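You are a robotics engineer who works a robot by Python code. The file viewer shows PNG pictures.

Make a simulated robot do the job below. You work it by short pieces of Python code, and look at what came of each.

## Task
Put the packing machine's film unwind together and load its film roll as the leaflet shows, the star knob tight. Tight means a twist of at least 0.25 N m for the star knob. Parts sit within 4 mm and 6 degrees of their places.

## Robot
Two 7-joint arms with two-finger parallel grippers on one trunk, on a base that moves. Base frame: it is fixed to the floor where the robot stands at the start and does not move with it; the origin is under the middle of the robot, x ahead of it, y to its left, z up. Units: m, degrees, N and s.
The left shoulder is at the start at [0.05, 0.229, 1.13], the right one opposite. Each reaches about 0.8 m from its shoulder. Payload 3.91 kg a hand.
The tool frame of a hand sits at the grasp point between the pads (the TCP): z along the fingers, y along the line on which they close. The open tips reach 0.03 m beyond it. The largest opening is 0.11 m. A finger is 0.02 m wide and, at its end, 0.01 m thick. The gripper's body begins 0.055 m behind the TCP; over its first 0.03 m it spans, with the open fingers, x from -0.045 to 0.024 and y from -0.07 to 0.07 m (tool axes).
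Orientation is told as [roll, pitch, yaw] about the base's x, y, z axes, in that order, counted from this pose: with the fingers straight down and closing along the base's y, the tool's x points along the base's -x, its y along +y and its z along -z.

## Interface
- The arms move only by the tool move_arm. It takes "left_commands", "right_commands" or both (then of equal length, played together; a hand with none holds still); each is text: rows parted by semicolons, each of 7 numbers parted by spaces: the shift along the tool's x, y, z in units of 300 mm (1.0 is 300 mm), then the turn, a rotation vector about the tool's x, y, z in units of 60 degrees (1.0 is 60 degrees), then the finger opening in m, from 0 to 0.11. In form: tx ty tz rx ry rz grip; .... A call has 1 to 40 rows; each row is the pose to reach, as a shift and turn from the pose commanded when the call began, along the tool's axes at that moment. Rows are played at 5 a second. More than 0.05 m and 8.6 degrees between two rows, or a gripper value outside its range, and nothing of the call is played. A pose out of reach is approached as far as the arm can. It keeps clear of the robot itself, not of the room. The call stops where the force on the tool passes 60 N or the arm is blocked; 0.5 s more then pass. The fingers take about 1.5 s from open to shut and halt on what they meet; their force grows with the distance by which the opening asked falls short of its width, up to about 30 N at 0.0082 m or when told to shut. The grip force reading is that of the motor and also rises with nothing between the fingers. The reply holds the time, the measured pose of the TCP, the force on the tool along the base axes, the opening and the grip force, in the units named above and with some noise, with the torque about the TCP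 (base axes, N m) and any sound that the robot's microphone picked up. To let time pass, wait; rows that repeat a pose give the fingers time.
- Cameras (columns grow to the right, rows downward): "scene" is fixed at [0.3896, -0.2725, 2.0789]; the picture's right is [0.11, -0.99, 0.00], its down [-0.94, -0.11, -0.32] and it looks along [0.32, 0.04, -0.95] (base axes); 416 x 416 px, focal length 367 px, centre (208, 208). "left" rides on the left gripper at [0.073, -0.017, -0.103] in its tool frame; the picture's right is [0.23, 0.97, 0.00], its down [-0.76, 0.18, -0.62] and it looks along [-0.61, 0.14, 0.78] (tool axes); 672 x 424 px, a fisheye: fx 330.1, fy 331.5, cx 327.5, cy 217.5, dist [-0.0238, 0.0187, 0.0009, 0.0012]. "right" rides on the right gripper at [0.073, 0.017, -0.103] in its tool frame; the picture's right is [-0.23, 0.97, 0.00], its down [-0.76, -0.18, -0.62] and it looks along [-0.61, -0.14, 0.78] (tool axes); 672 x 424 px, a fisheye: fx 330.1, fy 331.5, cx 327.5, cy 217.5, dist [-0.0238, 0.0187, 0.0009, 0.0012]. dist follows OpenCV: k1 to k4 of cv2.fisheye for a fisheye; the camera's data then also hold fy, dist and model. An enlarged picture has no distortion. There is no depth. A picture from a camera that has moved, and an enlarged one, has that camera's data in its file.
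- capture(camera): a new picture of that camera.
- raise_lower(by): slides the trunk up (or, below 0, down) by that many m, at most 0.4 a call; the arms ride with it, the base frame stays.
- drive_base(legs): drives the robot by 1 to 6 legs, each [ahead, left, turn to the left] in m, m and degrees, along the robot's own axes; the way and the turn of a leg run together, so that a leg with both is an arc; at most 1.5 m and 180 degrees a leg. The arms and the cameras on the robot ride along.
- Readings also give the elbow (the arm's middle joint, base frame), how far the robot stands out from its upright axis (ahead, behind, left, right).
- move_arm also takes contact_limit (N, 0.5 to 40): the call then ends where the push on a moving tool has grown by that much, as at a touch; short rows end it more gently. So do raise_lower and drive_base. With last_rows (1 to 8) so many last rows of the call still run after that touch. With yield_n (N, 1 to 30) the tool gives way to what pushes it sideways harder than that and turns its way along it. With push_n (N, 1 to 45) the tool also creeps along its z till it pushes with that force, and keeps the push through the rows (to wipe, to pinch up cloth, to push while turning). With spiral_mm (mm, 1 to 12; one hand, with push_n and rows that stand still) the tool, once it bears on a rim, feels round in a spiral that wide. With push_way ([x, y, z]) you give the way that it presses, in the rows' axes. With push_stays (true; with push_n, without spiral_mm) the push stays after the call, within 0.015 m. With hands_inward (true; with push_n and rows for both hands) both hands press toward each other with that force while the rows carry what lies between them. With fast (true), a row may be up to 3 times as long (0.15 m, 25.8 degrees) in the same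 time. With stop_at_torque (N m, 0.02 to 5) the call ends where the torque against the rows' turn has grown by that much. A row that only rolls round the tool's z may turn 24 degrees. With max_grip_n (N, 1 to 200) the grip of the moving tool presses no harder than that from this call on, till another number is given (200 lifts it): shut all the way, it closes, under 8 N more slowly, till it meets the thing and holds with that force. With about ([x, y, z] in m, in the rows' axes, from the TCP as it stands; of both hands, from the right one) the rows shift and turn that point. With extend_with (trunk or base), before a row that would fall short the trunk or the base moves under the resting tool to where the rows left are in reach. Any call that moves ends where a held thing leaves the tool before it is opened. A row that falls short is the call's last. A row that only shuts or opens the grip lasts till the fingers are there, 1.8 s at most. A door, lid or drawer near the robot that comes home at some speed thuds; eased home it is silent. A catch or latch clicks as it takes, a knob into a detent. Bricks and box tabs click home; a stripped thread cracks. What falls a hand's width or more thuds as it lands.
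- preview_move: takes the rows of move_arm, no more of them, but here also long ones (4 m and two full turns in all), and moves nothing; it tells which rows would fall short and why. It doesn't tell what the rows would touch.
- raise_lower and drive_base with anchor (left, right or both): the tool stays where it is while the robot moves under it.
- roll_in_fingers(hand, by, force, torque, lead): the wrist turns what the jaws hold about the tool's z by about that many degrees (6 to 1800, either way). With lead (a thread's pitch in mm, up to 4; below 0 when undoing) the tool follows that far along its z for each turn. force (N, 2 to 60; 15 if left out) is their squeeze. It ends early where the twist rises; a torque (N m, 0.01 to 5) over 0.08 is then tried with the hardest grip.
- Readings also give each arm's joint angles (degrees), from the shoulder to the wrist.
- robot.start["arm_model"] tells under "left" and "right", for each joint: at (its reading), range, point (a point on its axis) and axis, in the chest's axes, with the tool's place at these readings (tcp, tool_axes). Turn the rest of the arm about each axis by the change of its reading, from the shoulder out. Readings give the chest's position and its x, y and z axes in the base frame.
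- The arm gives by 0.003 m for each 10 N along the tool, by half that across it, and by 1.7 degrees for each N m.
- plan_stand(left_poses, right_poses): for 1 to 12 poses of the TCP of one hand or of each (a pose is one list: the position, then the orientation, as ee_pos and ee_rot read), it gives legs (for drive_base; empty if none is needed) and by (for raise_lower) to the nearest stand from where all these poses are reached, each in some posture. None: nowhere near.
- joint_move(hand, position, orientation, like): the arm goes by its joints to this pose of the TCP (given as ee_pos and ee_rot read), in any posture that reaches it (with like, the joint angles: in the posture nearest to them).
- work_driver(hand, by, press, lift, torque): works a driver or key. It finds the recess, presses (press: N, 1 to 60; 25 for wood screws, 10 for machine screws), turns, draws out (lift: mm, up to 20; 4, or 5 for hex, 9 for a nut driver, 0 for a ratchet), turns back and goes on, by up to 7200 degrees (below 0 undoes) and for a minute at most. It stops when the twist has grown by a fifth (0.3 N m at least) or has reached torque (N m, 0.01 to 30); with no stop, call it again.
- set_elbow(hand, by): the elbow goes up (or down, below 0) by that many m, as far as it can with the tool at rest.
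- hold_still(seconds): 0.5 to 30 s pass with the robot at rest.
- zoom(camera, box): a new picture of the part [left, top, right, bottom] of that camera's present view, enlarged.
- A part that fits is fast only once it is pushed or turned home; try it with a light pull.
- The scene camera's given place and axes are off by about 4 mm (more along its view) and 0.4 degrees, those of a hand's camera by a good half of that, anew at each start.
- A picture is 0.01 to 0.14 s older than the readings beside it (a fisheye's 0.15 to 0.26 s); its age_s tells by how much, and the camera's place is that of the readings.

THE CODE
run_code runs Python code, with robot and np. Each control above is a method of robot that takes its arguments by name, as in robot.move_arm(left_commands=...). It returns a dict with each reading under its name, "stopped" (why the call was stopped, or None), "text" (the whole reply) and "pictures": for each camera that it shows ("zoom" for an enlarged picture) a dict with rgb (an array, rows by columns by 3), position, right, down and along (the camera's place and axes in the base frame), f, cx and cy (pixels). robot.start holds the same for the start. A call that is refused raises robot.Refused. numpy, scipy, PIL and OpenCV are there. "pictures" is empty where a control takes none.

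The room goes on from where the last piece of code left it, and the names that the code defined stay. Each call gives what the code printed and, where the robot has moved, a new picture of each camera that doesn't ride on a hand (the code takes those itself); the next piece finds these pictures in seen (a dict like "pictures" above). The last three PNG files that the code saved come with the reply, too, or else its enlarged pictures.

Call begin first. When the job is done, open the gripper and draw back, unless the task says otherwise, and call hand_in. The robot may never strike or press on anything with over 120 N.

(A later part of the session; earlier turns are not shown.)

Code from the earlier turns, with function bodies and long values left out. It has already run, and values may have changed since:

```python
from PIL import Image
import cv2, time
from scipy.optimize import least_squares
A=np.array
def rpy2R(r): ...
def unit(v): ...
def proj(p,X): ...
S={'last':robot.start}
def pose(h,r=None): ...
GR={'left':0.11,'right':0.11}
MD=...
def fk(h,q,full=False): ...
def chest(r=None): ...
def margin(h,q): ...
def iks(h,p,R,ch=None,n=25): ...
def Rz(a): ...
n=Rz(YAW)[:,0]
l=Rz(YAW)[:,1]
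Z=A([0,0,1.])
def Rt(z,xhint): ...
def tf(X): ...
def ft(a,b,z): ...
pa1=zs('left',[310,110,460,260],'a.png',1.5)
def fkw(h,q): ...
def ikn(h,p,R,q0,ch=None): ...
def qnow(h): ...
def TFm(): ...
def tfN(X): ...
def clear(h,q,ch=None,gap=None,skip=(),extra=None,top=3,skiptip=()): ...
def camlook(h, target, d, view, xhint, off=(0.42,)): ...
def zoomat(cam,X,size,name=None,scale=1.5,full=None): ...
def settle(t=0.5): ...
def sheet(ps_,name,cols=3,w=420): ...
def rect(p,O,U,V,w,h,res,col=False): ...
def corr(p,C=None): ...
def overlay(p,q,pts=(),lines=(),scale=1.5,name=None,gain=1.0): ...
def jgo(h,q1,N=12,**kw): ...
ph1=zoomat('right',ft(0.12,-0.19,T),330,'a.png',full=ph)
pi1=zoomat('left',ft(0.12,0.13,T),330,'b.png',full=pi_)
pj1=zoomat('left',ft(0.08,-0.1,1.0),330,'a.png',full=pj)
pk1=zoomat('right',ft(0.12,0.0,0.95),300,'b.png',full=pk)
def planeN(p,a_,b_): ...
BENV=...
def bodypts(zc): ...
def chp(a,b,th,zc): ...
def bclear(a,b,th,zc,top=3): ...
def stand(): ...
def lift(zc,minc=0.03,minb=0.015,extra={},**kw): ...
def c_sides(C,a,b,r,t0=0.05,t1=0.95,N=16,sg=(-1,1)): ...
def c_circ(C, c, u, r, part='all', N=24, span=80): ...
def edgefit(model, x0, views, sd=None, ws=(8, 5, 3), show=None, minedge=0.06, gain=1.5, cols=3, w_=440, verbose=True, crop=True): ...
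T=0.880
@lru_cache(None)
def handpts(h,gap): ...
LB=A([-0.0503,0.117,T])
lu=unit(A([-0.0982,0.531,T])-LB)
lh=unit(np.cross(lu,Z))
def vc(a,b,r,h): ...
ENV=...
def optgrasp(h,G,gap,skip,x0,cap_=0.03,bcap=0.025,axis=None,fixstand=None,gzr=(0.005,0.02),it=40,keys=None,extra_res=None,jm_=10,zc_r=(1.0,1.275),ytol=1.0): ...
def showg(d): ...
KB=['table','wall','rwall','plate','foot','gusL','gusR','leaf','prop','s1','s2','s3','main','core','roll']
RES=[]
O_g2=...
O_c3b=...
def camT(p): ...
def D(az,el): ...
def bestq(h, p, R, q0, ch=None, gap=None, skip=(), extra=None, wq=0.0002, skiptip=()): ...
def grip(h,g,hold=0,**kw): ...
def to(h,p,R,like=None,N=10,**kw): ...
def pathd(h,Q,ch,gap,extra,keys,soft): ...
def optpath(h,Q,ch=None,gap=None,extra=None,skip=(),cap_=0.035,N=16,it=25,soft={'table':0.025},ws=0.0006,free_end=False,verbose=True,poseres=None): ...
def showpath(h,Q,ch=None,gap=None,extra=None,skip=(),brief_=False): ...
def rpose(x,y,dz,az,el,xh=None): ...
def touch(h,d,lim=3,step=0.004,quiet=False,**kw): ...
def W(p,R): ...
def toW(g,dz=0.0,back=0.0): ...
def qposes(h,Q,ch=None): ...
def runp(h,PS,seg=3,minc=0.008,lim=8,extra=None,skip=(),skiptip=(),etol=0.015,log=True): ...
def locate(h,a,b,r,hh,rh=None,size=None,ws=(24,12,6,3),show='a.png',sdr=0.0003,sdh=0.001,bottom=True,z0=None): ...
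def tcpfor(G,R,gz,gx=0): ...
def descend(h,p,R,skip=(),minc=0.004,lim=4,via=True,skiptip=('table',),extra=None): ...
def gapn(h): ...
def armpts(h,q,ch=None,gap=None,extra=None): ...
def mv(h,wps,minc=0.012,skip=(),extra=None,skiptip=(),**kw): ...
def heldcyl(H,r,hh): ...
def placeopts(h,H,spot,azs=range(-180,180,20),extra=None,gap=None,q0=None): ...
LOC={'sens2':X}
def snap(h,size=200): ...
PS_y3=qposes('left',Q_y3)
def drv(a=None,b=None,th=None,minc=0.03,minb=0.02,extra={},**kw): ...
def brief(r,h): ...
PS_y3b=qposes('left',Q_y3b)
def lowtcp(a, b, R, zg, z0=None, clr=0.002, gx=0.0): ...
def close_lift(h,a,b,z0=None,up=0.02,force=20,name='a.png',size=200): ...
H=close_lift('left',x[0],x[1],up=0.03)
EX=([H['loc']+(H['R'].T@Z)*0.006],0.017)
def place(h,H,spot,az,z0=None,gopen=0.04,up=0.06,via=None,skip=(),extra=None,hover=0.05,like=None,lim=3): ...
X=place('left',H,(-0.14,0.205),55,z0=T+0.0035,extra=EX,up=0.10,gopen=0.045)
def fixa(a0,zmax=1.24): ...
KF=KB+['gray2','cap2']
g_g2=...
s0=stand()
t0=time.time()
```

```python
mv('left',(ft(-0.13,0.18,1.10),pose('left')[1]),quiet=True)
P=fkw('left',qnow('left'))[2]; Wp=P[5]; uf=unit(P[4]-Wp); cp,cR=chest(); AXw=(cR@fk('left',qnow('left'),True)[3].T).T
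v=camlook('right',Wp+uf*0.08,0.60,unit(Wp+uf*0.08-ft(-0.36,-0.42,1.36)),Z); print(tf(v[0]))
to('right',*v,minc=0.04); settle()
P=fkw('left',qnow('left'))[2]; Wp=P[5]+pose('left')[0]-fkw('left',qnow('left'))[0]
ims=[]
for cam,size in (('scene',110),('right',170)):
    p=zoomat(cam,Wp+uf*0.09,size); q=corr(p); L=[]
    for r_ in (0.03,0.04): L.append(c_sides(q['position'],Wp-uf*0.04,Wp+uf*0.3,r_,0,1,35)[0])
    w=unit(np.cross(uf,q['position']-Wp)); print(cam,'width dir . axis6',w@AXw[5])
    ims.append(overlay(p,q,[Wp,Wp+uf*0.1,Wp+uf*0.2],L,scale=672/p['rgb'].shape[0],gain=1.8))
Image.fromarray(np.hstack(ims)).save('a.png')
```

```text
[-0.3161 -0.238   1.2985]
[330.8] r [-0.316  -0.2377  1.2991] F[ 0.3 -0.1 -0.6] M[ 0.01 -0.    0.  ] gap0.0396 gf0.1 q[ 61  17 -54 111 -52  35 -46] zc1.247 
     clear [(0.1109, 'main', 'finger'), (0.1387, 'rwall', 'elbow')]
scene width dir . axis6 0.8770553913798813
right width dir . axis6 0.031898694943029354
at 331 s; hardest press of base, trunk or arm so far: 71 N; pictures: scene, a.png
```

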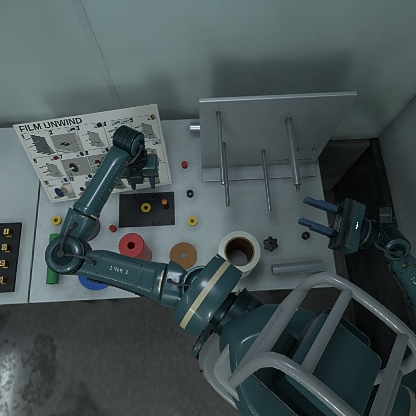

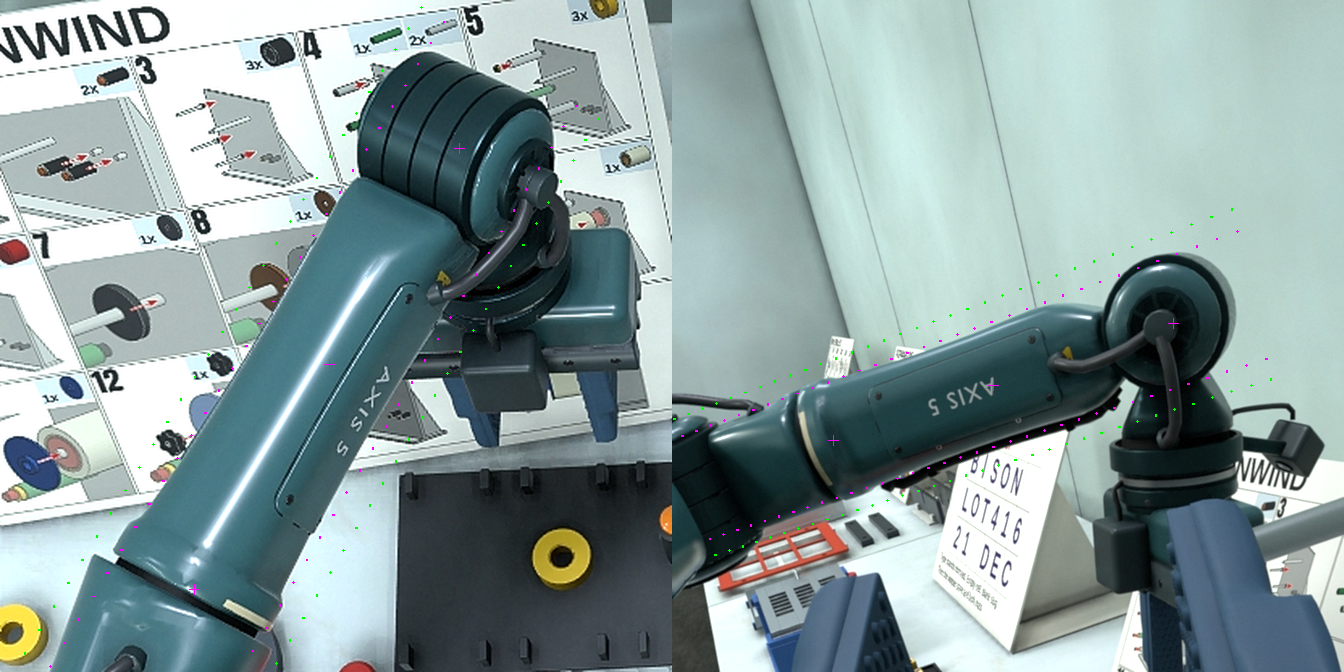

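```python
_ring=A([[np.cos(t),np.sin(t)] for t in np.linspace(0,2*np.pi,10,endpoint=False)])
def _armpts(h,q,ch=None,gap=None,extra=None):
    cp,cR=ch or chest(); p,R,P,AX=fk(h,A(q,float),True)
    hp,hr,hn=handpts(h,round(float(gap),3)); pts=[hp@R.T+p]; rr=[0.036 if k=='flange' else r for r,k in zip(hr,hn)]; nm=list(hn)
    if extra is not None: pts.append(A(extra[0])@R.T+p); rr+=[extra[1]]*len(extra[0]); nm+=['held']*len(extra[0])
    S_,E,W=P[1],P[3],P[5]; uf=-AX[4] if AX[4]@(P[4]-W)<0 else AX[4]; e2=np.cross(AX[5],uf)
    rg_=0.023*(_ring[:,:1]*uf+_ring[:,1:]*e2)
    pts+= [W+rg_+AX[5]*0.02,W+rg_-AX[5]*0.02,[W+AX[5]*0.037,W-AX[5]*0.037]]; rr+=[0.0135]*20+[0.01]*2; nm+=['wrist']*22
    pts.append(W+uf*np.linspace(0.05,0.27,18)[:,None]); rr+=[0.036]*18; nm+=['fore']*18
    pts.append([E,E+AX[3]*0.025,E-AX[3]*0.025]); rr+=[0.054,0.045,0.045]; nm+=['elbow']*3
    pts.append(S_+(E-S_)*np.linspace(0,0.85,9)[:,None]); rr+=[0.07]+[0.048]*8; nm+=['upper']*9
    return np.vstack(pts)@cR.T+cp,A(rr),nm
KF=KB+['gray2','cap2','sens2','y3']
a0=-0.64; OP3=[]
for th,b,zc in ((-60,0.05,1.16),(-75,0.1,1.16),(-90,0.15,1.2)):
    d=optgrasp('left',[0.1454,-0.198,T+0.012],0.038,('gray2',),np.r_[a0,b,th,zc,RES[3][1]['q']],keys=KF,extra_res=lambda p,R,q,st:fixa(a0)(p,R,q,st)+[0.005*(st[2]-th)],cap_=0.025); showg(d); OP3.append(d)
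for th,b,zc in ((-60,-0.1,1.18),(-75,0.0,1.18),(-90,0.08,1.2)):
    d=optgrasp('left',[0.175,0.249,T+0.011],0.034,(),np.r_[a0,b,th,zc,O_c3b[3]['q']],keys=KF,extra_res=lambda p,R,q,st:fixa(a0)(p,R,q,st)+[0.005*(st[2]-th)],cap_=0.02); showg(d); OP3.append(d)
```

```text
0.0418 st [ -0.639   0.038 -60.386   1.131] q [ 75.2  66.4 -97.9  41.1 -12.2  51.2 -89.8] z [ 0.02 -0.86 -0.51] x [ 0.01 -0.51  0.86] g [-0.001  0.     0.022] [(-0.0032, 'gusL', 'fore'), (0.0105, 'prop', 'fore'), (0.0154, 'table', 'plug'), (0.0181, 'plate', 'fore')] (np.float64(0.041), 'roll')
0.0352 st [ -0.639   0.09  -75.161   1.119] q [ 73.1  80.8 -97.8  40.7 -11.9  57.  -90.2] z [-0.06 -0.83 -0.56] x [-0.04 -0.55  0.83] g [-0.001 -0.     0.022] [(0.0021, 'gusL', 'fore'), (0.0129, 'prop', 'fore'), (0.0192, 'plate', 'fore'), (0.0201, 'table', 'plug')] (np.float64(0.025), 'roll')
0.0831 st [ -0.651   0.015 -89.584   1.19 ] q [  69.2   80.5 -104.3   17.8  -55.5   79.8 -149.6] z [-0.06 -0.01 -1.  ] x [-0.99 -0.13  0.06] g [0.   0.   0.02] [(-0.0372, 'plate', 'fore'), (0.0207, 's2', 'elbow'), (0.0256, 's1', 'upper'), (0.0426, 'wall', 'wrist')] (np.float64(0.033), 'top')
0.0396 st [ -0.638  -0.086 -60.902   1.161] q [  71.3   73.8 -137.5   16.2  -78.5   71.3  100.4] z [ 0.02  0.76 -0.65] x [0.01 0.65 0.76] g [-0.002 -0.001  0.022] [(-0.0029, 'prop', 'body'), (0.0125, 'wall', 'body'), (0.0141, 'leaf', 'fore'), (0.0265, 'plate', 'fore')] (np.float64(0.025), 'roll')
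0.0819 st [ -0.652   0.004 -74.962   1.237] q [  91.7  115.1 -133.3   43.7  -58.7   40.2    2.5] z [ 0.37  0.04 -0.93] x [0.92 0.1  0.37] g [-0.001  0.     0.023] [(-0.0294, 'leaf', 'fore'), (-0.0259, 'prop', 'fore'), (0.0227, 'wall', 'cam'), (0.0683, 'table', 'plug')] (np.float64(0.04), 'top')
0.0589 st [ -0.671   0.153 -90.035   1.055] q [  80.8   90.2 -137.6   13.6  -94.5   87.7  101.6] z [ 0.06  0.87 -0.49] x [0.03 0.49 0.87] g [-0.002 -0.001  0.022] [(-0.0109, 'prop', 'body'), (0.003, 'leaf', 'fore'), (0.0127, 'table', 'plug'), (0.015, 'wall', 'body')] (np.float64(0.023), 'roll')
at 331 s; hardest press of base, trunk or arm so far: 71 N; pictures: none, as the robot has not moved
```

```python
HANDP=('tip','finger','body','plug','cam','stalk','flange','held')
def optg2(h,G,gap,skip,x0,capA=0.025,capH=0.012,bcap=0.022,axis=None,fixstand=None,gzr=(0.005,0.022),it=50,keys=None,extra_res=None,jm_=8,q4=20,a0=-0.625,zc_r=(1.15,1.24),wA=1.5):
    G=A(G,float); rg=MD[h]['rg']; ks=[k for k in (keys or ENV) if k not in skip and k in ENV]
    bk={**{k:ENV[k] for k in('core','roll','sens1','main','s1','s2') if k in ENV and k not in skip},**BENV}
    _,_,nm=armpts(h,np.zeros(7),(np.zeros(3),np.eye(3)),gap); tipm=A([x in('tip','finger') for x in nm]); hm=A([x in HANDP for x in nm]); M=TFm(); cache={}
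    caps=np.where(hm,capH,capA); wt=np.where(hm,1,wA)
    def fun(x,info=False):
        st=x[:4]*A([1,1,100,1]) if fixstand is None else A(fixstand); q=x[4:]*100; ch=chp(*st)
        X,rr,_=armpts(h,q,ch,gap); X=tfN(X); p,R=fk(h,q); p=tfN(ch[1]@p+ch[0]); R=M.T@ch[1]@R
        if G.ndim==2: u=unit(G[1]-G[0]); c=p+R[:,2]*np.mean(gzr); Gc=G[0]+u*np.clip((c-G[0])@u,0,np.linalg.norm(G[1]-G[0]))
        else: Gc=G
        g=R.T@(Gc-p); r=[10*g[0],10*g[1],10*(max(0,g[2]-gzr[1])+min(0,g[2]-gzr[0])),R[2,1]]
        if axis is not None: r.append(R[:,1]@axis)
        cl=[]
        for k in ks:
            d=ENV[k](X)-rr
            if k=='table': r.append(10*min(0,d[tipm].min()-0.002)); d=np.where(tipm,1,d)
            v=np.minimum(0,d-caps)*wt; r.append((v**4).sum()**0.25)
            cl+=[(round(float(d[m].min()),4),k,A(nm)[m][d[m].argmin()].item()) for m in (hm,~hm)] if info else []
        key=tuple(st)
        if key not in cache:
            P,br,bn=bodypts(st[3]); Y=P@Rz(st[2]).T+A([st[0],st[1],0]); cache[key]=A([(f(Y)-br).min() for f in bk.values()])
        r+=list(3*np.minimum(0,cache[key]-bcap)); lo=rg[:,0]+jm_; lo[3]=q4
        r+=list(0.003*np.minimum(0,q-lo))+list(0.003*np.maximum(0,q-rg[:,1]+jm_))
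        r+=[3*min(0,st[3]-zc_r[0]),3*max(0,st[3]-zc_r[1]),5*max(0,st[0]-a0)]
        if extra_res: r+=list(extra_res(p,R,q,st))
        if info: return dict(st=st.round(3),q=q.round(1),p=p,R=R,g=g,cl=sorted(cl)[:5],body=(round(float(cache[key].min()),3),list(bk)[cache[key].argmin()]),z=R[:,2].round(2),x=R[:,0].round(2))
        return A(r)
    s=least_squares(fun,np.r_[A(x0[:4])/A([1,1,100,1]),A(x0[4:])/100],max_nfev=it); d=fun(s.x,True); d['cost']=round(float(np.sqrt(2*s.cost)),4); return d
ENV['wall']=lambda X:0.245-X[...,0]
O4=[]
for a0 in (-0.64,-0.625,-0.60):
    d=optg2('left',[0.1454,-0.198,T+0.013],0.038,('gray2',),np.r_[a0,0.09,-70,1.16,OP3[1]['q']],keys=KF,a0=a0); showg(d); O4.append(d)
for a0 in (-0.64,-0.625,-0.60):
    d=optg2('left',[0.180,0.249,T+0.012],0.044,(),np.r_[a0,-0.05,-66,1.16,OP3[3]['q']],keys=KF,a0=a0,q4=17,capA=0.02); showg(d); O4.append(d)
```

```text
0.0466 st [ -0.639   0.095 -76.334   1.149] q [  53.8   75.4  -88.8   29.2   10.5   63.8 -105.7] z [-0.08 -0.91 -0.41] x [-0.03 -0.41  0.91] g [-0.     0.     0.023] [(0.0041, 'gusL', 'fore'), (0.0053, 'table', 'plug'), (0.009, 'foot', 'finger'), (0.0135, 'prop', 'fore'), (0.0172, 'plate', 'fore')] (0.045, 'top')
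0.04 st [ -0.623   0.096 -77.633   1.149] q [  62.    78.  -102.5   31.9   12.9   66.1 -107. ] z [-0.15 -0.88 -0.45] x [-0.07 -0.45  0.89] g [-0.     0.     0.023] [(0.0063, 'gusL', 'fore'), (0.01, 'table', 'plug'), (0.0106, 'foot', 'tip'), (0.0154, 'prop', 'fore'), (0.0185, 'plate', 'fore')] (0.031, 'top')
0.0392 st [ -0.608   0.076 -67.762   1.15 ] q [ 76.7  71.3 -98.7  42.9 -25.4  57.4 -85. ] z [-0.12 -0.74 -0.66] x [-0.11 -0.65  0.75] g [-0.     0.     0.023] [(0.006, 'gusL', 'fore'), (0.0105, 'foot', 'tip'), (0.0132, 'prop', 'fore'), (0.0255, 'plate', 'fore'), (0.0265, 'wall', 'body')] (0.021, 'top')
0.0201 st [ -0.64   -0.065 -66.379   1.158] q [  66.2   78.3 -137.2   16.4  -74.4   71.   100.8] z [ 0.02  0.77 -0.64] x [0.01 0.64 0.77] g [-0.001 -0.     0.023] [(0.0011, 'prop', 'body'), (0.01, 'wall', 'body'), (0.0167, 'prop', 'fore'), (0.0194, 'leaf', 'fore'), (0.0208, 'plate', 'fore')] (0.022, 'roll')
0.0189 st [ -0.625  -0.095 -62.376   1.17 ] q [  68.5   76.3 -138.2   18.4  -76.3   70.4  102.9] z [-0.    0.77 -0.64] x [-0.    0.64  0.77] g [-0.001 -0.     0.023] [(0.003, 'prop', 'body'), (0.0084, 'wall', 'body'), (0.0172, 'prop', 'fore'), (0.0182, 'plate', 'fore'), (0.0209, 'leaf', 'fore')] (0.034, 'top')
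0.0192 st [ -0.631  -0.094 -62.883   1.161] q [  68.9   76.8 -138.5   16.6  -75.2   70.5  100.3] z [ 0.01  0.76 -0.65] x [0.   0.65 0.76] g [-0.001 -0.     0.023] [(0.0024, 'prop', 'body'), (0.0093, 'wall', 'body'), (0.016, 'prop', 'fore'), (0.018, 'plate', 'fore'), (0.0203, 'leaf', 'fore')] (0.025, 'roll')
at 331 s; hardest press of base, trunk or arm so far: 71 N; pictures: none, as the robot has not moved
```

```python
pa1['cam']='left'; pa1['Rt']=rpy2R([0,65,145]); 
def line2(p1,a1,b1_,p2,a2,b2_,zs_):
    o1,n1=planeN(p1,a1,b1_); o2,n2=planeN(p2,a2,b2_); print('angle',np.degrees(np.arccos(abs(n1@n2))).round())
    for z in zs_: print(tf(np.linalg.solve(A([n1,n2,Z]),[o1@n1,o2@n2,z])))
line2(pj1,(290,652),(498,548),pk1,(637,565),(527,566),(0.889,1.0,1.1))
line2(pa1,(256,709),(700,527),pi1,(735,550),(838,655),(0.889,1.0,1.1))
ims=[]
for p in (pj1,pk1,pi1,ph1):
    q=corr(p); L=[[ft(0.102-0.093*t,b_,0.889+0.30*t) for t in np.linspace(0,1,40)] for b_ in (-0.016,-0.028)]
    u,v=proj(q,ft(0.08,-0.02,0.96)); im=overlay(p,q,[],L,scale=4,gain=2.2); u=int(np.clip(u*4,330,2688-330)); v=int(np.clip(v*4,330,2688-330)); ims.append(im[v-330:v+330,u-330:u+330])
sheet(ims,'a.png',2,560)
```

```text
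angle 37.0
[ 0.0998 -0.0182  0.889 ]
[ 0.0647 -0.0169  1.    ]
[ 0.0331 -0.0157  1.1   ]
angle 24.0
[ 0.0985 -0.0302  0.889 ]
[ 0.0631 -0.0287  1.    ]
[ 0.0312 -0.0274  1.1   ]
at 331 s; hardest press of base, trunk or arm so far: 71 N; pictures: a.png
```

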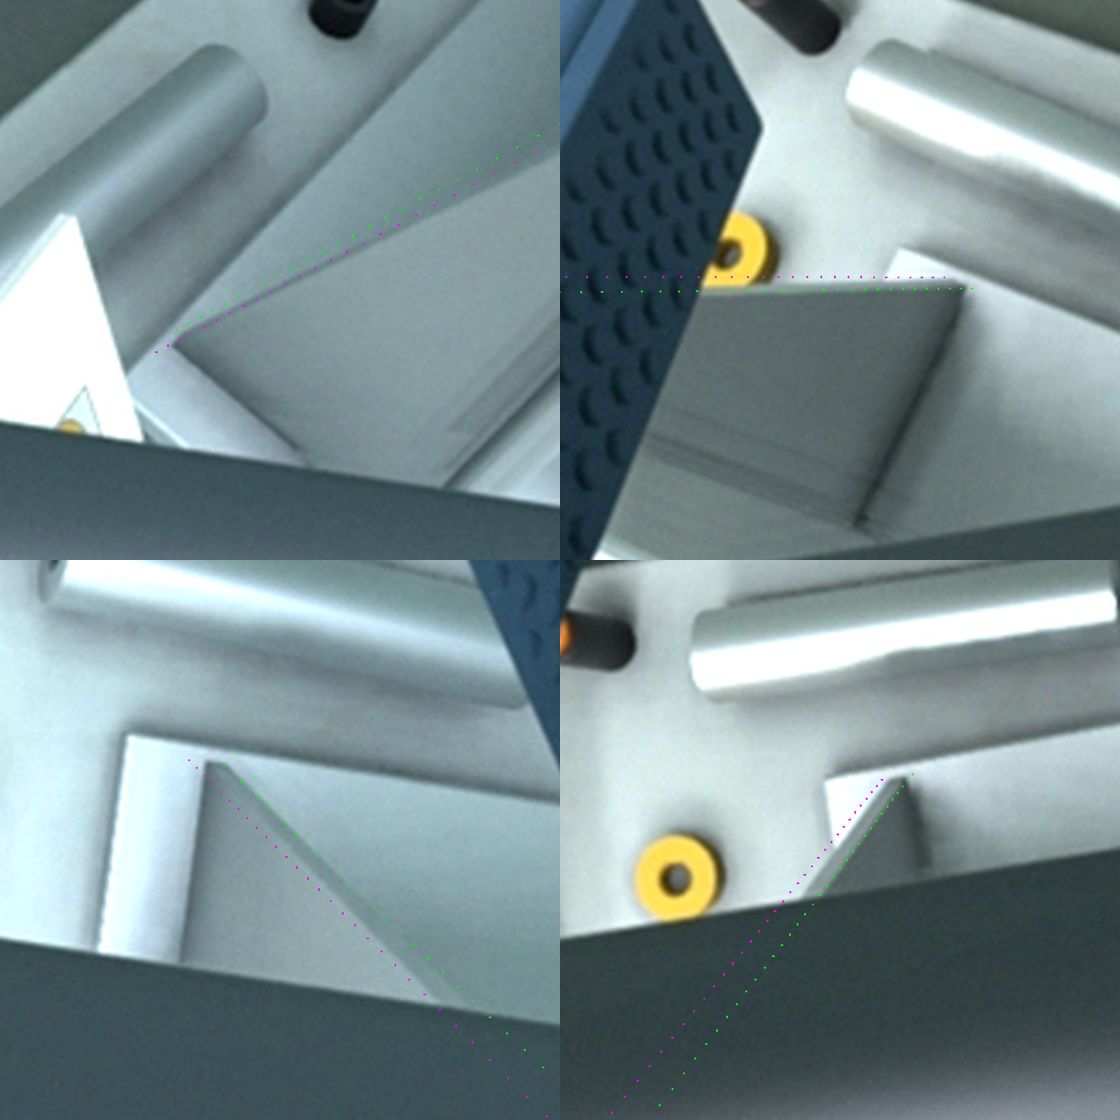

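```python
def sd_prism(Y2,w,V,w0,w1):
    V=A(V,float); E=np.roll(V,-1,0)-V; Dv=Y2[...,None,:]-V; t=np.clip((Dv*E).sum(-1)/(E*E).sum(-1),0,1)
    d2=np.linalg.norm(Dv-t[...,None]*E,axis=-1).min(-1); cr=E[:,0]*Dv[...,1]-E[:,1]*Dv[...,0]
    d2=np.where((cr>=0).all(-1)|(cr<=0).all(-1),-d2,d2); dw=np.abs(w-(w0+w1)/2)-(w1-w0)/2
    return np.hypot(np.maximum(d2,0),np.maximum(dw,0))+np.minimum(np.maximum(d2,dw),0)
GV=[[0.005,0.885],[0.101,0.885],[0.005,1.19]]
ENV['gusL']=lambda X:sd_prism(X[...,[0,2]],X[...,1],GV,-0.029,-0.0195)
ENV['gusR']=lambda X:sd_prism(X[...,[0,2]],X[...,1],GV,-0.372,-0.362)
def sd_prop(X):
    Y=(X-LB)@A([lu,lh,Z]).T; return sd_prism(Y[...,1:],Y[...,0],[[0,0],[0.19,0],[0.126,0.228]],-0.005,0.42)
ENV['prop']=sd_prop
O4=[]
for a0,s_ in ((-0.64,[0.09,-76,1.16]),(-0.625,[0.09,-70,1.16]),(-0.64,[0.05,-62,1.2])):
    d=optg2('left',[0.1454,-0.198,T+0.013],0.038,('gray2',),np.r_[a0,s_,OP3[1]['q']],keys=KF,a0=a0,capH=0.01); showg(d); O4.append(d)
for a0 in (-0.64,-0.625):
    d=optg2('left',[0.181,0.249,T+0.012],0.044,(),np.r_[a0,-0.05,-70,1.16,OP3[3]['q']],keys=KF,a0=a0,q4=17,capA=0.02); showg(d); O4.append(d)
```

```text
0.0133 st [ -0.64    0.112 -76.666   1.15 ] q [  57.1   76.9  -91.    34.6    8.6   56.6 -103.1] z [-0.03 -0.9  -0.43] x [-0.02 -0.43  0.9 ] g [-0.     0.     0.022] [(0.008, 'table', 'plug'), (0.0083, 'foot', 'finger'), (0.0196, 'gusL', 'fore'), (0.022, 'plate', 'fore'), (0.0235, 'leaf', 'fore')] (0.044, 'core')
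0.006 st [ -0.625   0.088 -74.207   1.154] q [  63.8   76.5 -100.7   36.5    9.9   60.1 -105.7] z [-0.1  -0.89 -0.45] x [-0.05 -0.45  0.89] g [-0.    -0.     0.022] [(0.0095, 'table', 'plug'), (0.0099, 'foot', 'finger'), (0.0249, 'leaf', 'fore'), (0.0249, 'plate', 'fore'), (0.025, 'gusL', 'fore')] (0.031, 'top')
0.0136 st [ -0.639   0.114 -75.989   1.15 ] q [  63.2   76.1 -100.    35.1   12.7   55.6 -104.2] z [-0.02 -0.9  -0.43] x [-0.01 -0.43  0.9 ] g [-0.     0.     0.022] [(0.0077, 'table', 'plug'), (0.008, 'foot', 'finger'), (0.0194, 'gusL', 'fore'), (0.0221, 'plate', 'fore'), (0.0239, 'leaf', 'fore')] (0.043, 'core')
0.0188 st [ -0.64    0.011 -77.996   1.19 ] q [  40.6   81.7 -139.6   17.6  -43.7   66.7  101.8] z [ 0.02  0.75 -0.66] x [0.02 0.66 0.75] g [-0.001 -0.     0.023] [(0.0032, 'prop', 'body'), (0.009, 'wall', 'body'), (0.016, 'prop', 'fore'), (0.0177, 'plate', 'fore'), (0.019, 'leaf', 'fore')] (0.033, 'top')
0.0201 st [ -0.625  -0.114 -57.183   1.158] q [  62.7   72.4 -103.7   16.1 -108.4   75.4  101.8] z [ 0.01  0.8  -0.6 ] x [0.01 0.6  0.8 ] g [-0.001 -0.     0.023] [(0.0017, 'prop', 'body'), (0.0088, 'wall', 'body'), (0.017, 'prop', 'fore'), (0.0189, 'leaf', 'fore'), (0.0247, 'plate', 'fore')] (0.022, 'roll')
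at 331 s; hardest press of base, trunk or arm so far: 71 N; pictures: none, as the robot has not moved
```

```python
def sweep_anchor(h,stands):
    q=qnow(h); p,R,_=fkw(h,q); s0=stand(); worst=(9,); okall=True; mm=99
    for s1 in stands:
        for t in np.linspace(0,1,10)[1:]:
            ch=chp(*(s0+(A(s1)-s0)*t)); q,ok=ikn(h,p,R,q,ch); okall&=ok; worst=min(worst,clear(h,q,ch,top=1)[0]); mm=min(mm,margin(h,q))
        s0=A(s1)
    return okall,worst,round(mm),q.round()
to('right',*rpose(0.36,-0.20,0.12,25,-15),minc=0.04)
mv('left',(ft(-0.09,0.16,1.22),Rt(D(-5,-55),Z)),quiet=True)
z_=stand()[3]
print(sweep_anchor('left',[[-0.70,0.09,-40,z_],[-0.70,0.09,-77,z_],[-0.645,0.09,-77,z_]]))
drv(a=-0.70,b=0.09,anchor='left'); drv(th=-77,anchor='left'); brief(S['last'],'left'); print(clear('left',qnow('left')),clear('right',qnow('right')))
drv(a=-0.655,b=0.09,anchor='left',contact_limit=10); brief(S['last'],'left')
```

```text
Traceback (most recent call last):
  File "code92", line 9, in <module>
    to('right',*rpose(0.36,-0.20,0.12,25,-15),minc=0.04)
    ~~^^^^^^^^^^^^^^^^^^^^^^^^^^^^^^^^^^^^^^^^^^^^^^^^^^
  File "code62", line 6, in to
    if not o: raise RuntimeError('no ik')
              ^^^^^^^^^^^^^^^^^^^^^^^^^^^
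RuntimeError: no ik
at 331 s; hardest press of base, trunk or arm so far: 71 N; pictures: none, as the robot has not moved
```

```python
to('right',*rpose(0.42,-0.10,0.12,35,-15),minc=0.04)
mv('left',(ft(-0.09,0.16,1.22),Rt(D(-5,-55),Z)),quiet=True)
z_=stand()[3]
sa=sweep_anchor('left',[[-0.70,0.09,-40,z_],[-0.70,0.09,-77,z_],[-0.645,0.09,-77,z_]]); print(sa)
s0=stand(); print('right sweep',min(clear('right',qnow('right'),chp(*s),top=1)[0] for s in [[-0.67,0,-40,z_],[-0.70,0.09,-40,z_],[-0.70,0.09,-60,z_],[-0.70,0.09,-77,z_]]))
assert sa[0] and sa[1][0]>0.03
drv(a=-0.70,b=0.09,anchor='left'); drv(th=-77,anchor='left'); brief(S['last'],'left'); print(clear('left',qnow('left')),clear('right',qnow('right')))
drv(a=-0.655,b=0.09,anchor='left',contact_limit=10); brief(S['last'],'left')
```

```text
far ik [  87.   49.  -44.  133. -117.   72.   49.]
[335.4] r [-0.3826 -0.4718  1.3664] F[-0.8 -0.1 -0.1] M[ 0.02 -0.    0.01] gap0.0396 gf0.0 q[ 112   58  -73  133 -114   56   57] zc1.247 
     clear [(0.0726, 'rwall', 'elbow'), (0.2874, 'main', 'tip')]
(False, (0.0816, 'core', 'elbow'), 3, array([ 117.,  144.,  -58.,  137., -104.,  112.,   46.]))
right sweep (0.1988, 'rwall', 'elbow')
Traceback (most recent call last):
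  File "code93", line 7, in <module>
    assert sa[0] and sa[1][0]>0.03
           ^^^^^^^^^^^^^^^^^^^^^^^
AssertionError
at 338 s; hardest press of base, trunk or arm so far: 71 N; pictures: scene
```

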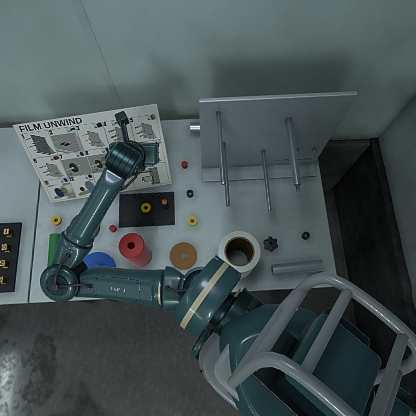

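```python
ST2=[-0.645,0.09,-77,1.245]
qh2,ok=bestq('left',ft(-0.01,0.12,1.37),Rt(D(-5,-35),Z),[110,115,-80,100,-95,80,50],ch=chp(*ST2)); print(ok,qh2.round(),clear('left',qh2,chp(*ST2)))
jgo('left',qh2,minc=0.03)
drv(a=-0.70,b=0.09); drv(th=-77)
drv(a=-0.655,b=0.09,contact_limit=10); brief(S['last'],'left')
```

```text
True [  87.  133.  -36.  120. -109.  101.   47.] [(0.0975, 'plate', 'tip'), (0.1605, 's1', 'tip'), (0.164, 'core', 'upper')]
[340.6] l [-0.1559  0.2827  1.3721] F[-0.2 -0.2  0.3] M[-0.01  0.01 -0.02] gap0.0451 gf0.1 q[  89  131  -37  120 -110  103   46] zc1.250 
     clear [(0.1629, 'roll', 'upper'), (0.1874, 's1', 'upper')]
stand [ -0.7013   0.0888 -39.5073   1.2491] None sweep ((0.0735, 'rwall', 'elbow', 'right'), (0.0822, 'apron', 'thigh')) []
stand [ -0.7016   0.0891 -76.7804   1.2491] None sweep ((0.1074, 'plate', 'tip', 'left'), (0.0871, 'top', 'hip')) []
stand [ -0.6542   0.0911 -76.7602   1.2491] None sweep ((0.0998, 'plate', 'tip', 'left'), (0.041, 'top', 'hip')) []
[346.7] l [-0.0184  0.1211  1.3717] F[-0.7  0.5  1.2] M[ 0.03 -0.02 -0.01] gap0.0451 gf0.0 q[  89  131  -37  120 -110  103   46] zc1.249
at 347 s; hardest press of base, trunk or arm so far: 71 N; pictures: scene
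```

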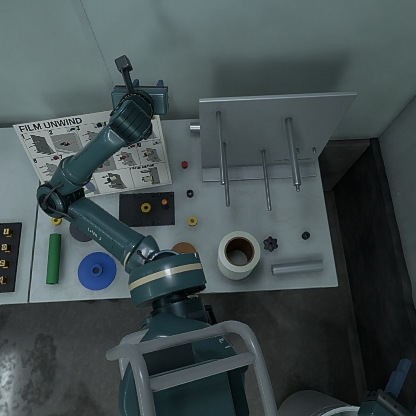

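```python
lift(1.21,anchor='left'); drv(a=-0.642,b=0.085,contact_limit=10,minb=0.02); st=stand(); print(bclear(*st))
g_g2=optg2('left',[[0.1615,0.015,T+0.016],[0.158,-0.04,T+0.016]],0.05,('gray2',),np.r_[st,g_g2['q']],keys=KF,axis=unit([0.008,0.158,0]),gzr=(0.005,0.013),fixstand=st,capH=0.02,extra_res=lambda p,R,q,st:[0.2*(p[1]+0.04)]); showg(g_g2)
qpre,ok=ikn('left',*toW(g_g2,0.05),g_g2['q']); print(ok,qpre.round(),clear('left',qpre,gap=0.05))
def viaq(h,L,q0,ch=None):
    out=[]
    for p,R in L:
        q0,ok=ikn(h,p,R,q0,ch); out.append(q0)
        if not ok: print('via not reached')
    return out
vq=viaq('left',[(ft(0.13,0.04,1.12),Rt(D(-20,-78),D(-40,0))),(ft(0.07,0.07,1.2),Rt(D(-15,-60),D(-10,0)))],qpre)
Q_g2=optpath('left',[qnow('left'),vq[1],vq[0],qpre],N=14,gap=0.05,it=40)
```

```text
stand [ -0.6534   0.09   -76.7602   1.2113] None sweep ((9,), (0.0402, 'top', 'hip'))
stand [ -0.6425   0.0847 -76.7602   1.2107] None sweep ((0.095, 'plate', 'tip', 'left'), (0.0311, 'top', 'hip')) []
[(0.0317, 'top', 'hip'), (0.0463, 'apron', 'thigh'), (0.0661, 'sens1', 'hip')]
0.0231 st [ -0.643   0.085 -76.76    1.211] q [ 100.2   83.3 -138.    40.3  -58.1   67.4  -66.2] z [-0.   -0.01 -1.  ] x [-0.05 -1.    0.01] g [-0.     0.     0.015] [(0.019, 'foot', 'tip'), (0.0234, 'plate', 'fore'), (0.025, 'gusL', 'tip'), (0.0276, 'wall', 'body'), (0.0415, 'gusL', 'fore')] (0.032, 'top')
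True [ 116.   88. -134.   45.  -76.   78.  -62.] [(0.026, 'gray2', 'tip'), (0.0276, 'wall', 'body'), (0.0341, 'plate', 'fore')]
0 [-0.006  0.116  1.371] z [ 0.8 -0.1 -0.6] x [ 0.6 -0.   0.8] [  82  128  -27  113 -109  107   44] 0.093 plate tip
1 [0.027 0.106 1.336] z [ 0.7 -0.1 -0.7] x [ 0.7 -0.2  0.7] [  85  125  -35  107 -107  105   36] 0.071 plate tip
2 [0.055 0.094 1.299] z [ 0.6 -0.2 -0.8] x [ 0.7 -0.3  0.6] [  89  122  -42  101 -106  104   27] 0.058 plate finger
3 [0.078 0.078 1.261] z [ 0.5 -0.2 -0.8] x [ 0.7 -0.4  0.5] [  92  119  -50   94 -104  102   19] 0.041 plate body
4 [0.096 0.06  1.222] z [ 0.4 -0.2 -0.9] x [ 0.7 -0.5  0.5] [  95  115  -57   88 -102  101   11] 0.035 plate body
5 [0.109 0.041 1.184] z [ 0.3 -0.2 -0.9] x [ 0.7 -0.6  0.4] [  98  112  -65   82 -100   99    3] 0.035 plate body
6 [0.119 0.021 1.148] z [ 0.2 -0.3 -0.9] x [ 0.6 -0.7  0.3] [101 109 -73  77 -98  97  -6] 0.035 plate body
7 [0.126 0.003 1.114] z [ 0.1 -0.2 -1. ] x [ 0.5 -0.8  0.3] [104 106 -81  72 -95  95 -14] 0.04 plate body
8 [ 0.131 -0.012  1.082] z [ 0.1 -0.2 -1. ] x [ 0.4 -0.9  0.2] [107 102 -89  67 -93  92 -22] 0.045 gusL body
9 [ 0.136 -0.023  1.052] z [ 0.  -0.2 -1. ] x [ 0.3 -0.9  0.2] [109  99 -98  62 -90  89 -30] 0.042 gusL body
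10 [ 0.141 -0.029  1.025] z [ 0.  -0.2 -1. ] x [ 0.2 -1.   0.2] [ 111   96 -107   57  -87   86  -38] 0.038 gusL tip
11 [ 0.146 -0.028  1.   ] z [-0.  -0.1 -1. ] x [ 0.1 -1.   0.1] [ 113   94 -115   53  -83   83  -46] 0.035 gusL tip
12 [ 0.152 -0.021  0.978] z [-0.  -0.1 -1. ] x [ 0.  -1.   0.1] [ 115   91 -125   49  -80   80  -54] 0.034 gusL tip
13 [ 0.16  -0.006  0.961] z [-0. -0. -1.] x [-0.1 -1.   0. ] [ 116   88 -134   45  -76   78  -62] 0.026 gray2 tip
at 349 s; hardest press of base, trunk or arm so far: 71 N; pictures: scene
```

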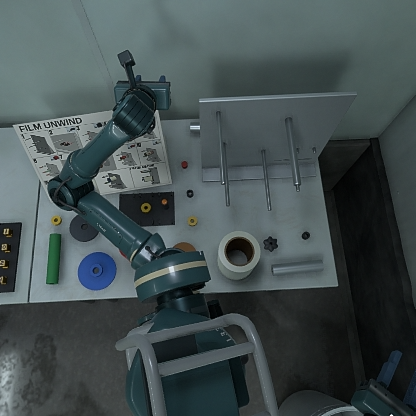

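```python
GR['left']=0.052; grip('left',0.052)
PS_g2=qposes('left',Q_g2); runp('left',PS_g2[1:],seg=2,etol=0.02)
def hcyl_model(L=None,r=None):
    def m(x,q,i):
        C=q['position']; c=ft(x[0],x[1],T+x[3]+x[5]); u=D(x[2]*100,0); a_,b_=c-u*x[4]/2,c+u*x[4]/2; out=[c_sides(C,a_,b_,x[3],0.03,0.97,24)]
        for e,s in((a_,-1),(b_,1)): out.append(c_circ(C,e,u,x[3],'all' if (C-e)@u*s>0 else 'near',16,70))
        return out
    return m
settle(); p=zoomat('left',ft(0.158,-0.04,T+0.016),400)
x=edgefit(hcyl_model(),[0.158,-0.04,0.87,0.016,0.16,0],[(p,camT(p))],sd=[.005,.005,.03,.0005,.002,1e-5],ws=(12,8,4,3),show='a.png',w_=500,gain=2); print(x)
```

```text
[349.6] l [-0.0076  0.1168  1.3708] F[0.9 0.1 0.1] M[-0.02 -0.03  0.  ] gap0.0521 gf0.0 q[  82  128  -27  113 -109  107   44] zc1.211 
1 [0.055 0.093 1.302] (0.0565, 'plate', 'finger') zc 1.216  elbow [ 0.016 -0.011 -0.024]->[ 0.004 -0.    -0.005]
3 [0.095 0.059 1.219] (0.0355, 'plate', 'body') zc 1.212  elbow [ 0.016 -0.011 -0.028]->[ 0.    -0.004  0.002]
5 [0.12  0.021 1.148] (0.0403, 'plate', 'body') zc 1.212 
7 [ 0.131 -0.012  1.082] (0.0458, 'gusL', 'body') zc 1.212 
9 [ 0.141 -0.028  1.024] (0.0371, 'gusL', 'tip') zc 1.212 
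11 [ 0.152 -0.019  0.978] (0.0343, 'gusL', 'tip') zc 1.212 
12 [ 0.161 -0.008  0.961] (0.0277, 'gray2', 'tip') zc 1.212 
[374.3] l [ 0.161  -0.0081  0.961 ] F[-0.1  0.6 -0.3] M[-0.01  0.01 -0.04] gap0.0521 gf0.1 q[ 76  89 -90  45 -79  79 -61] zc1.212 
  edges 37 of 80 inl 36 med 0.12
[ 0.1582 -0.0393  0.8739  0.0158  0.1601 -0.    ]
at 375 s; hardest press of base, trunk or arm so far: 71 N; pictures: scene, a.png
```

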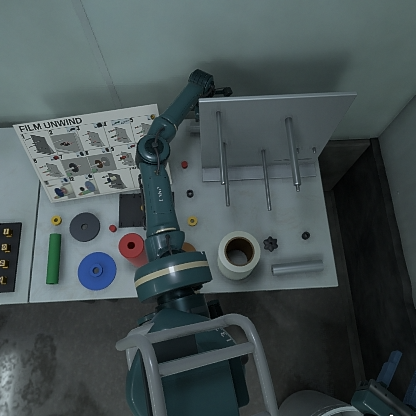

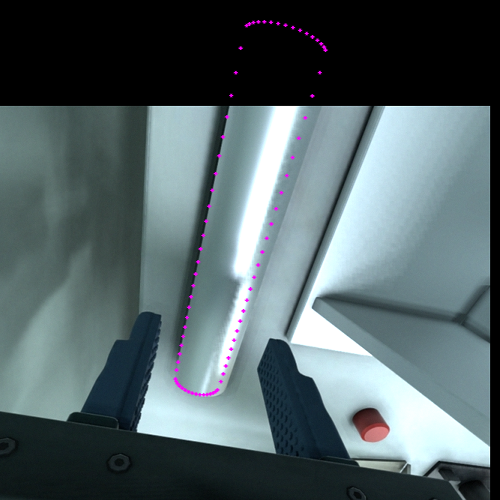

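```python
x=edgefit(hcyl_model(),[0.156,-0.04,0.874,0.018,0.16,0],[(p,camT(p))],sd=[.005,.005,.03,.0005,.002,1e-5],ws=(8,4,3),show='b.png',w_=400,gain=1.5); print(x)
u=A([np.cos(np.radians(x[2]*100)),np.sin(np.radians(x[2]*100)),0]); c=A([x[0],x[1],T+x[3]]); G=c+u*0.033
Rg=Rt(-Z,-TFm()@u); descend('left',tcpfor(G,Rg,0.0145),Rg,skip=('gray2',))
H=close_lift('left',c[0],c[1],up=0.04,force=30,size=300); H['u']=H['R'].T@TFm()@u; RR=float(x[3])
```

```text
edges 56 of 80 inl 55 med 0.04
[ 0.1559 -0.0418  0.8735  0.018   0.1599 -0.    ]
[377.5] l [ 0.1566 -0.0089  0.9119] F[ 0.1 -0.2  0. ] M[-0.02  0.   -0.01] gap0.0521 gf0.0 q[ 68  85 -94  41 -71  72 -63] zc1.212 
     clear [(0.0151, 'foot', 'tip'), (0.021, 'gusL', 'tip')]
[378.5] l [ 0.1566 -0.009   0.912 ] F[ 0.1 -0.5 -0.2] M[-0.01 -0.02  0.05] gap0.0346 gf30.3 q[ 68  85 -94  42 -71  72 -63] zc1.212 
[382.0] l [ 0.1576 -0.0079  0.9534] F[ 0.1  0.6 -1.6] M[0.05 0.   0.  ] gap0.0346 gf29.6 q[ 73  88 -90  45 -79  78 -60] zc1.212 
  gap 0.0346 -> 0.0346 loc [ 0.033  -0.0011  0.0318]
at 382 s; hardest press of base, trunk or arm so far: 71 N; pictures: scene, b.png, a.png
```

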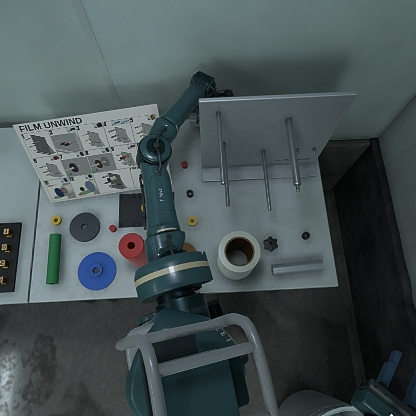

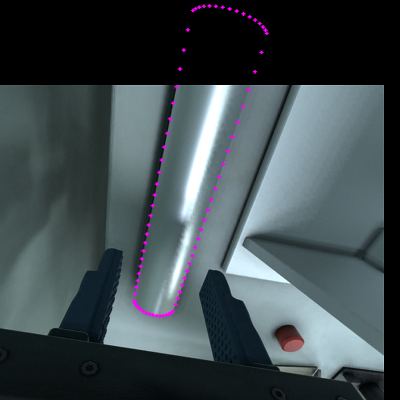

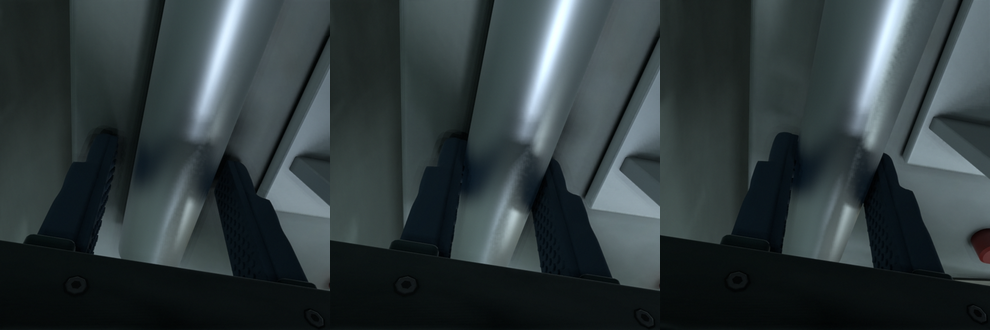

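```python
del ENV['gray2']; cT=H['loc']+(H['R'].T@Z)*0.018; EX=([cT+H['u']*t for t in np.linspace(-0.072,0.072,9)],0.02)
qout,ok=bestq('left',ft(-0.06,0.13,1.25),Rt(D(-15,-60),D(-10,0)),Q_g2[2],extra=EX); print(ok,qout.round(),clear('left',qout,extra=EX))
Q_g2r=optpath('left',np.vstack([qnow('left'),Q_g2[-3:2:-1],qout]),N=14,extra=EX,it=40,soft={'table':0.025,'foot':0.01})
for azr in (-87.35,92.65):
    R=Rz(azr)@H['R']; p=ft(-0.165,0.264,T+0.0035)-R@H['loc']
    for st_ in (stand(),[-0.76,0.09,-60,1.24],[-0.8,0.05,-30,1.24]):
        o=iks('left',p,R,chp(*st_),n=12); o=[(round(x[0]),x[1].round().astype(int),clear('left',x[1],chp(*st_),gap=0.046,skip=('rack','table'),top=1)[0]) for x in o if x[1][5]>0][:2]; print(azr,(TFm().T@R[:,0]).round(1),st_,o)
```

```text
True [ 90. 141. -45. 121. -86. 106.  47.] [(0.0931, 'plate', 'held'), (0.1263, 'core', 'upper'), (0.1311, 's1', 'body')]
0 [ 0.157 -0.008  0.955] z [-0.  0. -1.] x [-0. -1. -0.] [ 73  88 -90  45 -79  78 -60] 0.03 wall body
1 [ 0.152 -0.006  0.978] z [-0. -0. -1.] x [ 0.1 -1.   0. ] [ 75  92 -87  50 -80  81 -52] 0.033 wall body
2 [ 0.146 -0.003  1.003] z [-0.  -0.1 -1. ] x [ 0.2 -1.   0.1] [ 77  95 -84  54 -81  83 -44] 0.036 wall body
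3 [0.14  0.003 1.029] z [ 0.  -0.1 -1. ] x [ 0.3 -0.9  0.1] [ 79  99 -81  59 -82  85 -36] 0.041 wall cam
4 [0.132 0.011 1.056] z [ 0.  -0.2 -1. ] x [ 0.4 -0.9  0.2] [ 80 103 -78  63 -83  87 -28] 0.041 wall cam
5 [0.123 0.021 1.083] z [ 0.  -0.2 -1. ] x [ 0.5 -0.8  0.2] [ 82 107 -74  68 -84  89 -20] 0.044 wall cam
6 [0.111 0.034 1.11 ] z [ 0.1 -0.2 -1. ] x [ 0.6 -0.8  0.2] [ 83 111 -71  74 -84  91 -12] 0.045 leaf plug
7 [0.097 0.047 1.137] z [ 0.1 -0.2 -1. ] x [ 0.7 -0.7  0.2] [ 84 115 -67  79 -85  93  -3] 0.036 prop held
8 [0.079 0.062 1.163] z [ 0.2 -0.2 -1. ] x [ 0.7 -0.6  0.3] [ 85 119 -64  85 -85  96   5] 0.034 leaf held
9 [0.058 0.077 1.187] z [ 0.2 -0.3 -0.9] x [ 0.8 -0.5  0.3] [ 86 123 -60  92 -86  98  13] 0.035 plate body
10 [0.032 0.091 1.209] z [ 0.3 -0.2 -0.9] x [ 0.8 -0.4  0.4] [ 87 128 -56  98 -86 100  21] 0.035 plate body
11 [0.003 0.104 1.227] z [ 0.3 -0.2 -0.9] x [ 0.9 -0.3  0.4] [ 88 132 -53 106 -86 102  30] 0.044 plate body
12 [-0.028  0.117  1.241] z [ 0.4 -0.2 -0.9] x [ 0.9 -0.2  0.4] [ 89 137 -49 114 -86 104  38] 0.061 plate body
13 [-0.06  0.13  1.25] z [ 0.5 -0.1 -0.9] x [ 0.9 -0.1  0.5] [ 90 141 -45 121 -86 106  47] 0.083 plate held
-87.35 [-1.  0. -0.] [ -0.6426   0.0864 -76.7602   1.2115] [(17, array([  11,  130, -115,  119,   40,   13,  111]), (0.0121, 'y3', 'tip')), (12, array([158,  56,  78, 119,  79,  32,  83]), (0.0121, 'y3', 'tip'))]
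-87.35 [-1.  0. -0.] [-0.76, 0.09, -60, 1.24] [(25, array([ 101,  122, -119,   96,  -99,   72, -143]), (0.0121, 'y3', 'tip')), (3, array([-24, 122, -61,  96,  -4,  23, 169]), (0.0121, 'y3', 'tip'))]
-87.35 [-1.  0. -0.] [-0.8, 0.05, -30, 1.24] [(23, array([  82,   66, -105,   68,  -85,   68, -149]), (0.0121, 'y3', 'tip')), (23, array([  91,   65, -118,   68,  -79,   64, -149]), (0.0121, 'y3', 'tip'))]
92.65 [ 1. -0. -0.] [ -0.6426   0.0864 -76.7602   1.2115] [(14, array([ -19,  123, -107,  130,   93,   34, -119]), (0.005, 'cap1', 'tip')), (14, array([  14,  132, -123,  130,   79,   11, -115]), (0.005, 'cap1', 'tip'))]
92.65 [ 1. -0. -0.] [-0.76, 0.09, -60, 1.24] [(28, array([137,  47, 119, 111,  60,  23, -67]), (0.005, 'cap1', 'tip')), (27, array([ 38, 120, -94, 111, -78,  36,  44]), (0.005, 'cap1', 'tip'))]
92.65 [ 1. -0. -0.] [-0.8, 0.05, -30, 1.24] [(36, array([  87,   76, -111,   88,  -89,   66,   42]), (0.005, 'cap1', 'tip')), (29, array([  25,   68,  -30,   88, -109,   86,   39]), (0.005, 'cap1', 'tip'))]
at 382 s; hardest press of base, trunk or arm so far: 71 N; pictures: none, as the robot has not moved
```

```python
PS=qposes('left',Q_g2r); runp('left',PS[1:12],seg=3,extra=EX,etol=0.03,log=False)
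drv(a=-0.79,b=0.10,extra={'left':EX}); drv(th=-40,extra={'left':EX})
R=Rz(-87.35)@H['R']; p=ft(-0.165,0.264,T+0.0035)-R@H['loc']
q1,ok=bestq('left',p+Z*0.13,R,[95,80,-110,80,-85,75,-145],extra=EX); print(ok,q1.round(),qnow('left'))
Qt=optpath('left',[qnow('left'),q1],N=10,extra=EX,cap_=0.05,it=20,verbose=False); showpath('left',Qt[::3],extra=EX)
```

```text
[398.4] l [0.0021 0.1038 1.2301] F[-0.3  0.  -2.4] M[0.04 0.08 0.  ] gap0.0346 gf30.0 q[ 87 133 -53 106 -85 100  30] zc1.213 
stand [ -0.7853   0.0989 -76.7496   1.2141] None sweep ((0.0502, 'plate', 'held', 'left'), (0.032, 'top', 'hip')) []
stand [ -0.7855   0.1007 -39.1455   1.2137] None sweep ((0.0656, 'plate', 'held', 'left'), (0.1196, 'drum', 'shin')) []
True [ 107.   84. -104.   87.  -89.   92. -138.] [ 86.9 133.1 -53.  105.8 -85.1 100.1  29.5]
0 [-0.285  0.51   1.228] z [ 0.4  0.  -0.9] x [0.9 0.3 0.4] [ 87 133 -53 106 -85 100  30] 0.236 leaf held
1 [-0.195  0.479  1.171] z [ 0.4 -0.1 -0.9] x [ 0.7 -0.6  0.4] [ 96 119 -68  95 -90  95 -26] 0.158 leaf held
2 [-0.126  0.398  1.118] z [ 0.3 -0.1 -1. ] x [-0.3 -1.   0.1] [103 103 -84  87 -92  92 -82] 0.105 leaf held
3 [-0.132  0.265  1.046] z [ 0.  0. -1.] x [-1.  0. -0.] [ 107   84 -104   87  -89   92 -138] 0.022 core held
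at 403 s; hardest press of base, trunk or arm so far: 71 N; pictures: scene
```

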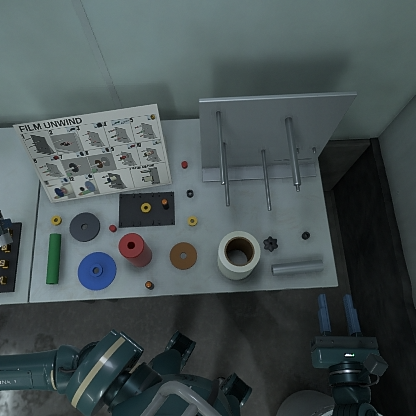

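```python
p_=zoomat('scene',ft(-0.14,0.23,T),70); q=corr(p_); im=rect(p_,ft(-0.07,0.33,T+0.0155),-l,-n,500,300,0.0005,True) if False else None
q['rgb']=p_['rgb']; im=rect(q,ft(-0.07,0.33,T+0.014),-l,-n,1000,600,0.00025,True); Image.fromarray(np.clip(im*2.5,0,255).astype(np.uint8)).save('a.png')
runp('left',qposes('left',Qt)[1:],seg=9,extra=EX,lim=None,etol=1,log=False)
mv('left',(p+Z*0.04,R),extra=EX); settle(); zoomat('left',ft(-0.15,0.264,T),330,'b.png',1.0);
```

```text
[409.4] l [-0.1319  0.2647  1.0442] F[-0.5  0.8 -0.9] M[ 0.01 -0.07  0.01] gap0.0346 gf30.2 q[  78   84  -73   87  -92   94 -138] zc1.217 
[410.4] l [-0.1309  0.2632  0.9577] F[ 0.5  0.9 -2. ] M[-0.   -0.07  0.03] gap0.0346 gf29.7 q[  68   82  -78   85  -93   80 -138] zc1.217 
     clear [(0.035, 'rack', 'tip'), (0.0361, 'y3', 'tip')]
at 411 s; hardest press of base, trunk or arm so far: 71 N; pictures: scene, a.png, b.png
```

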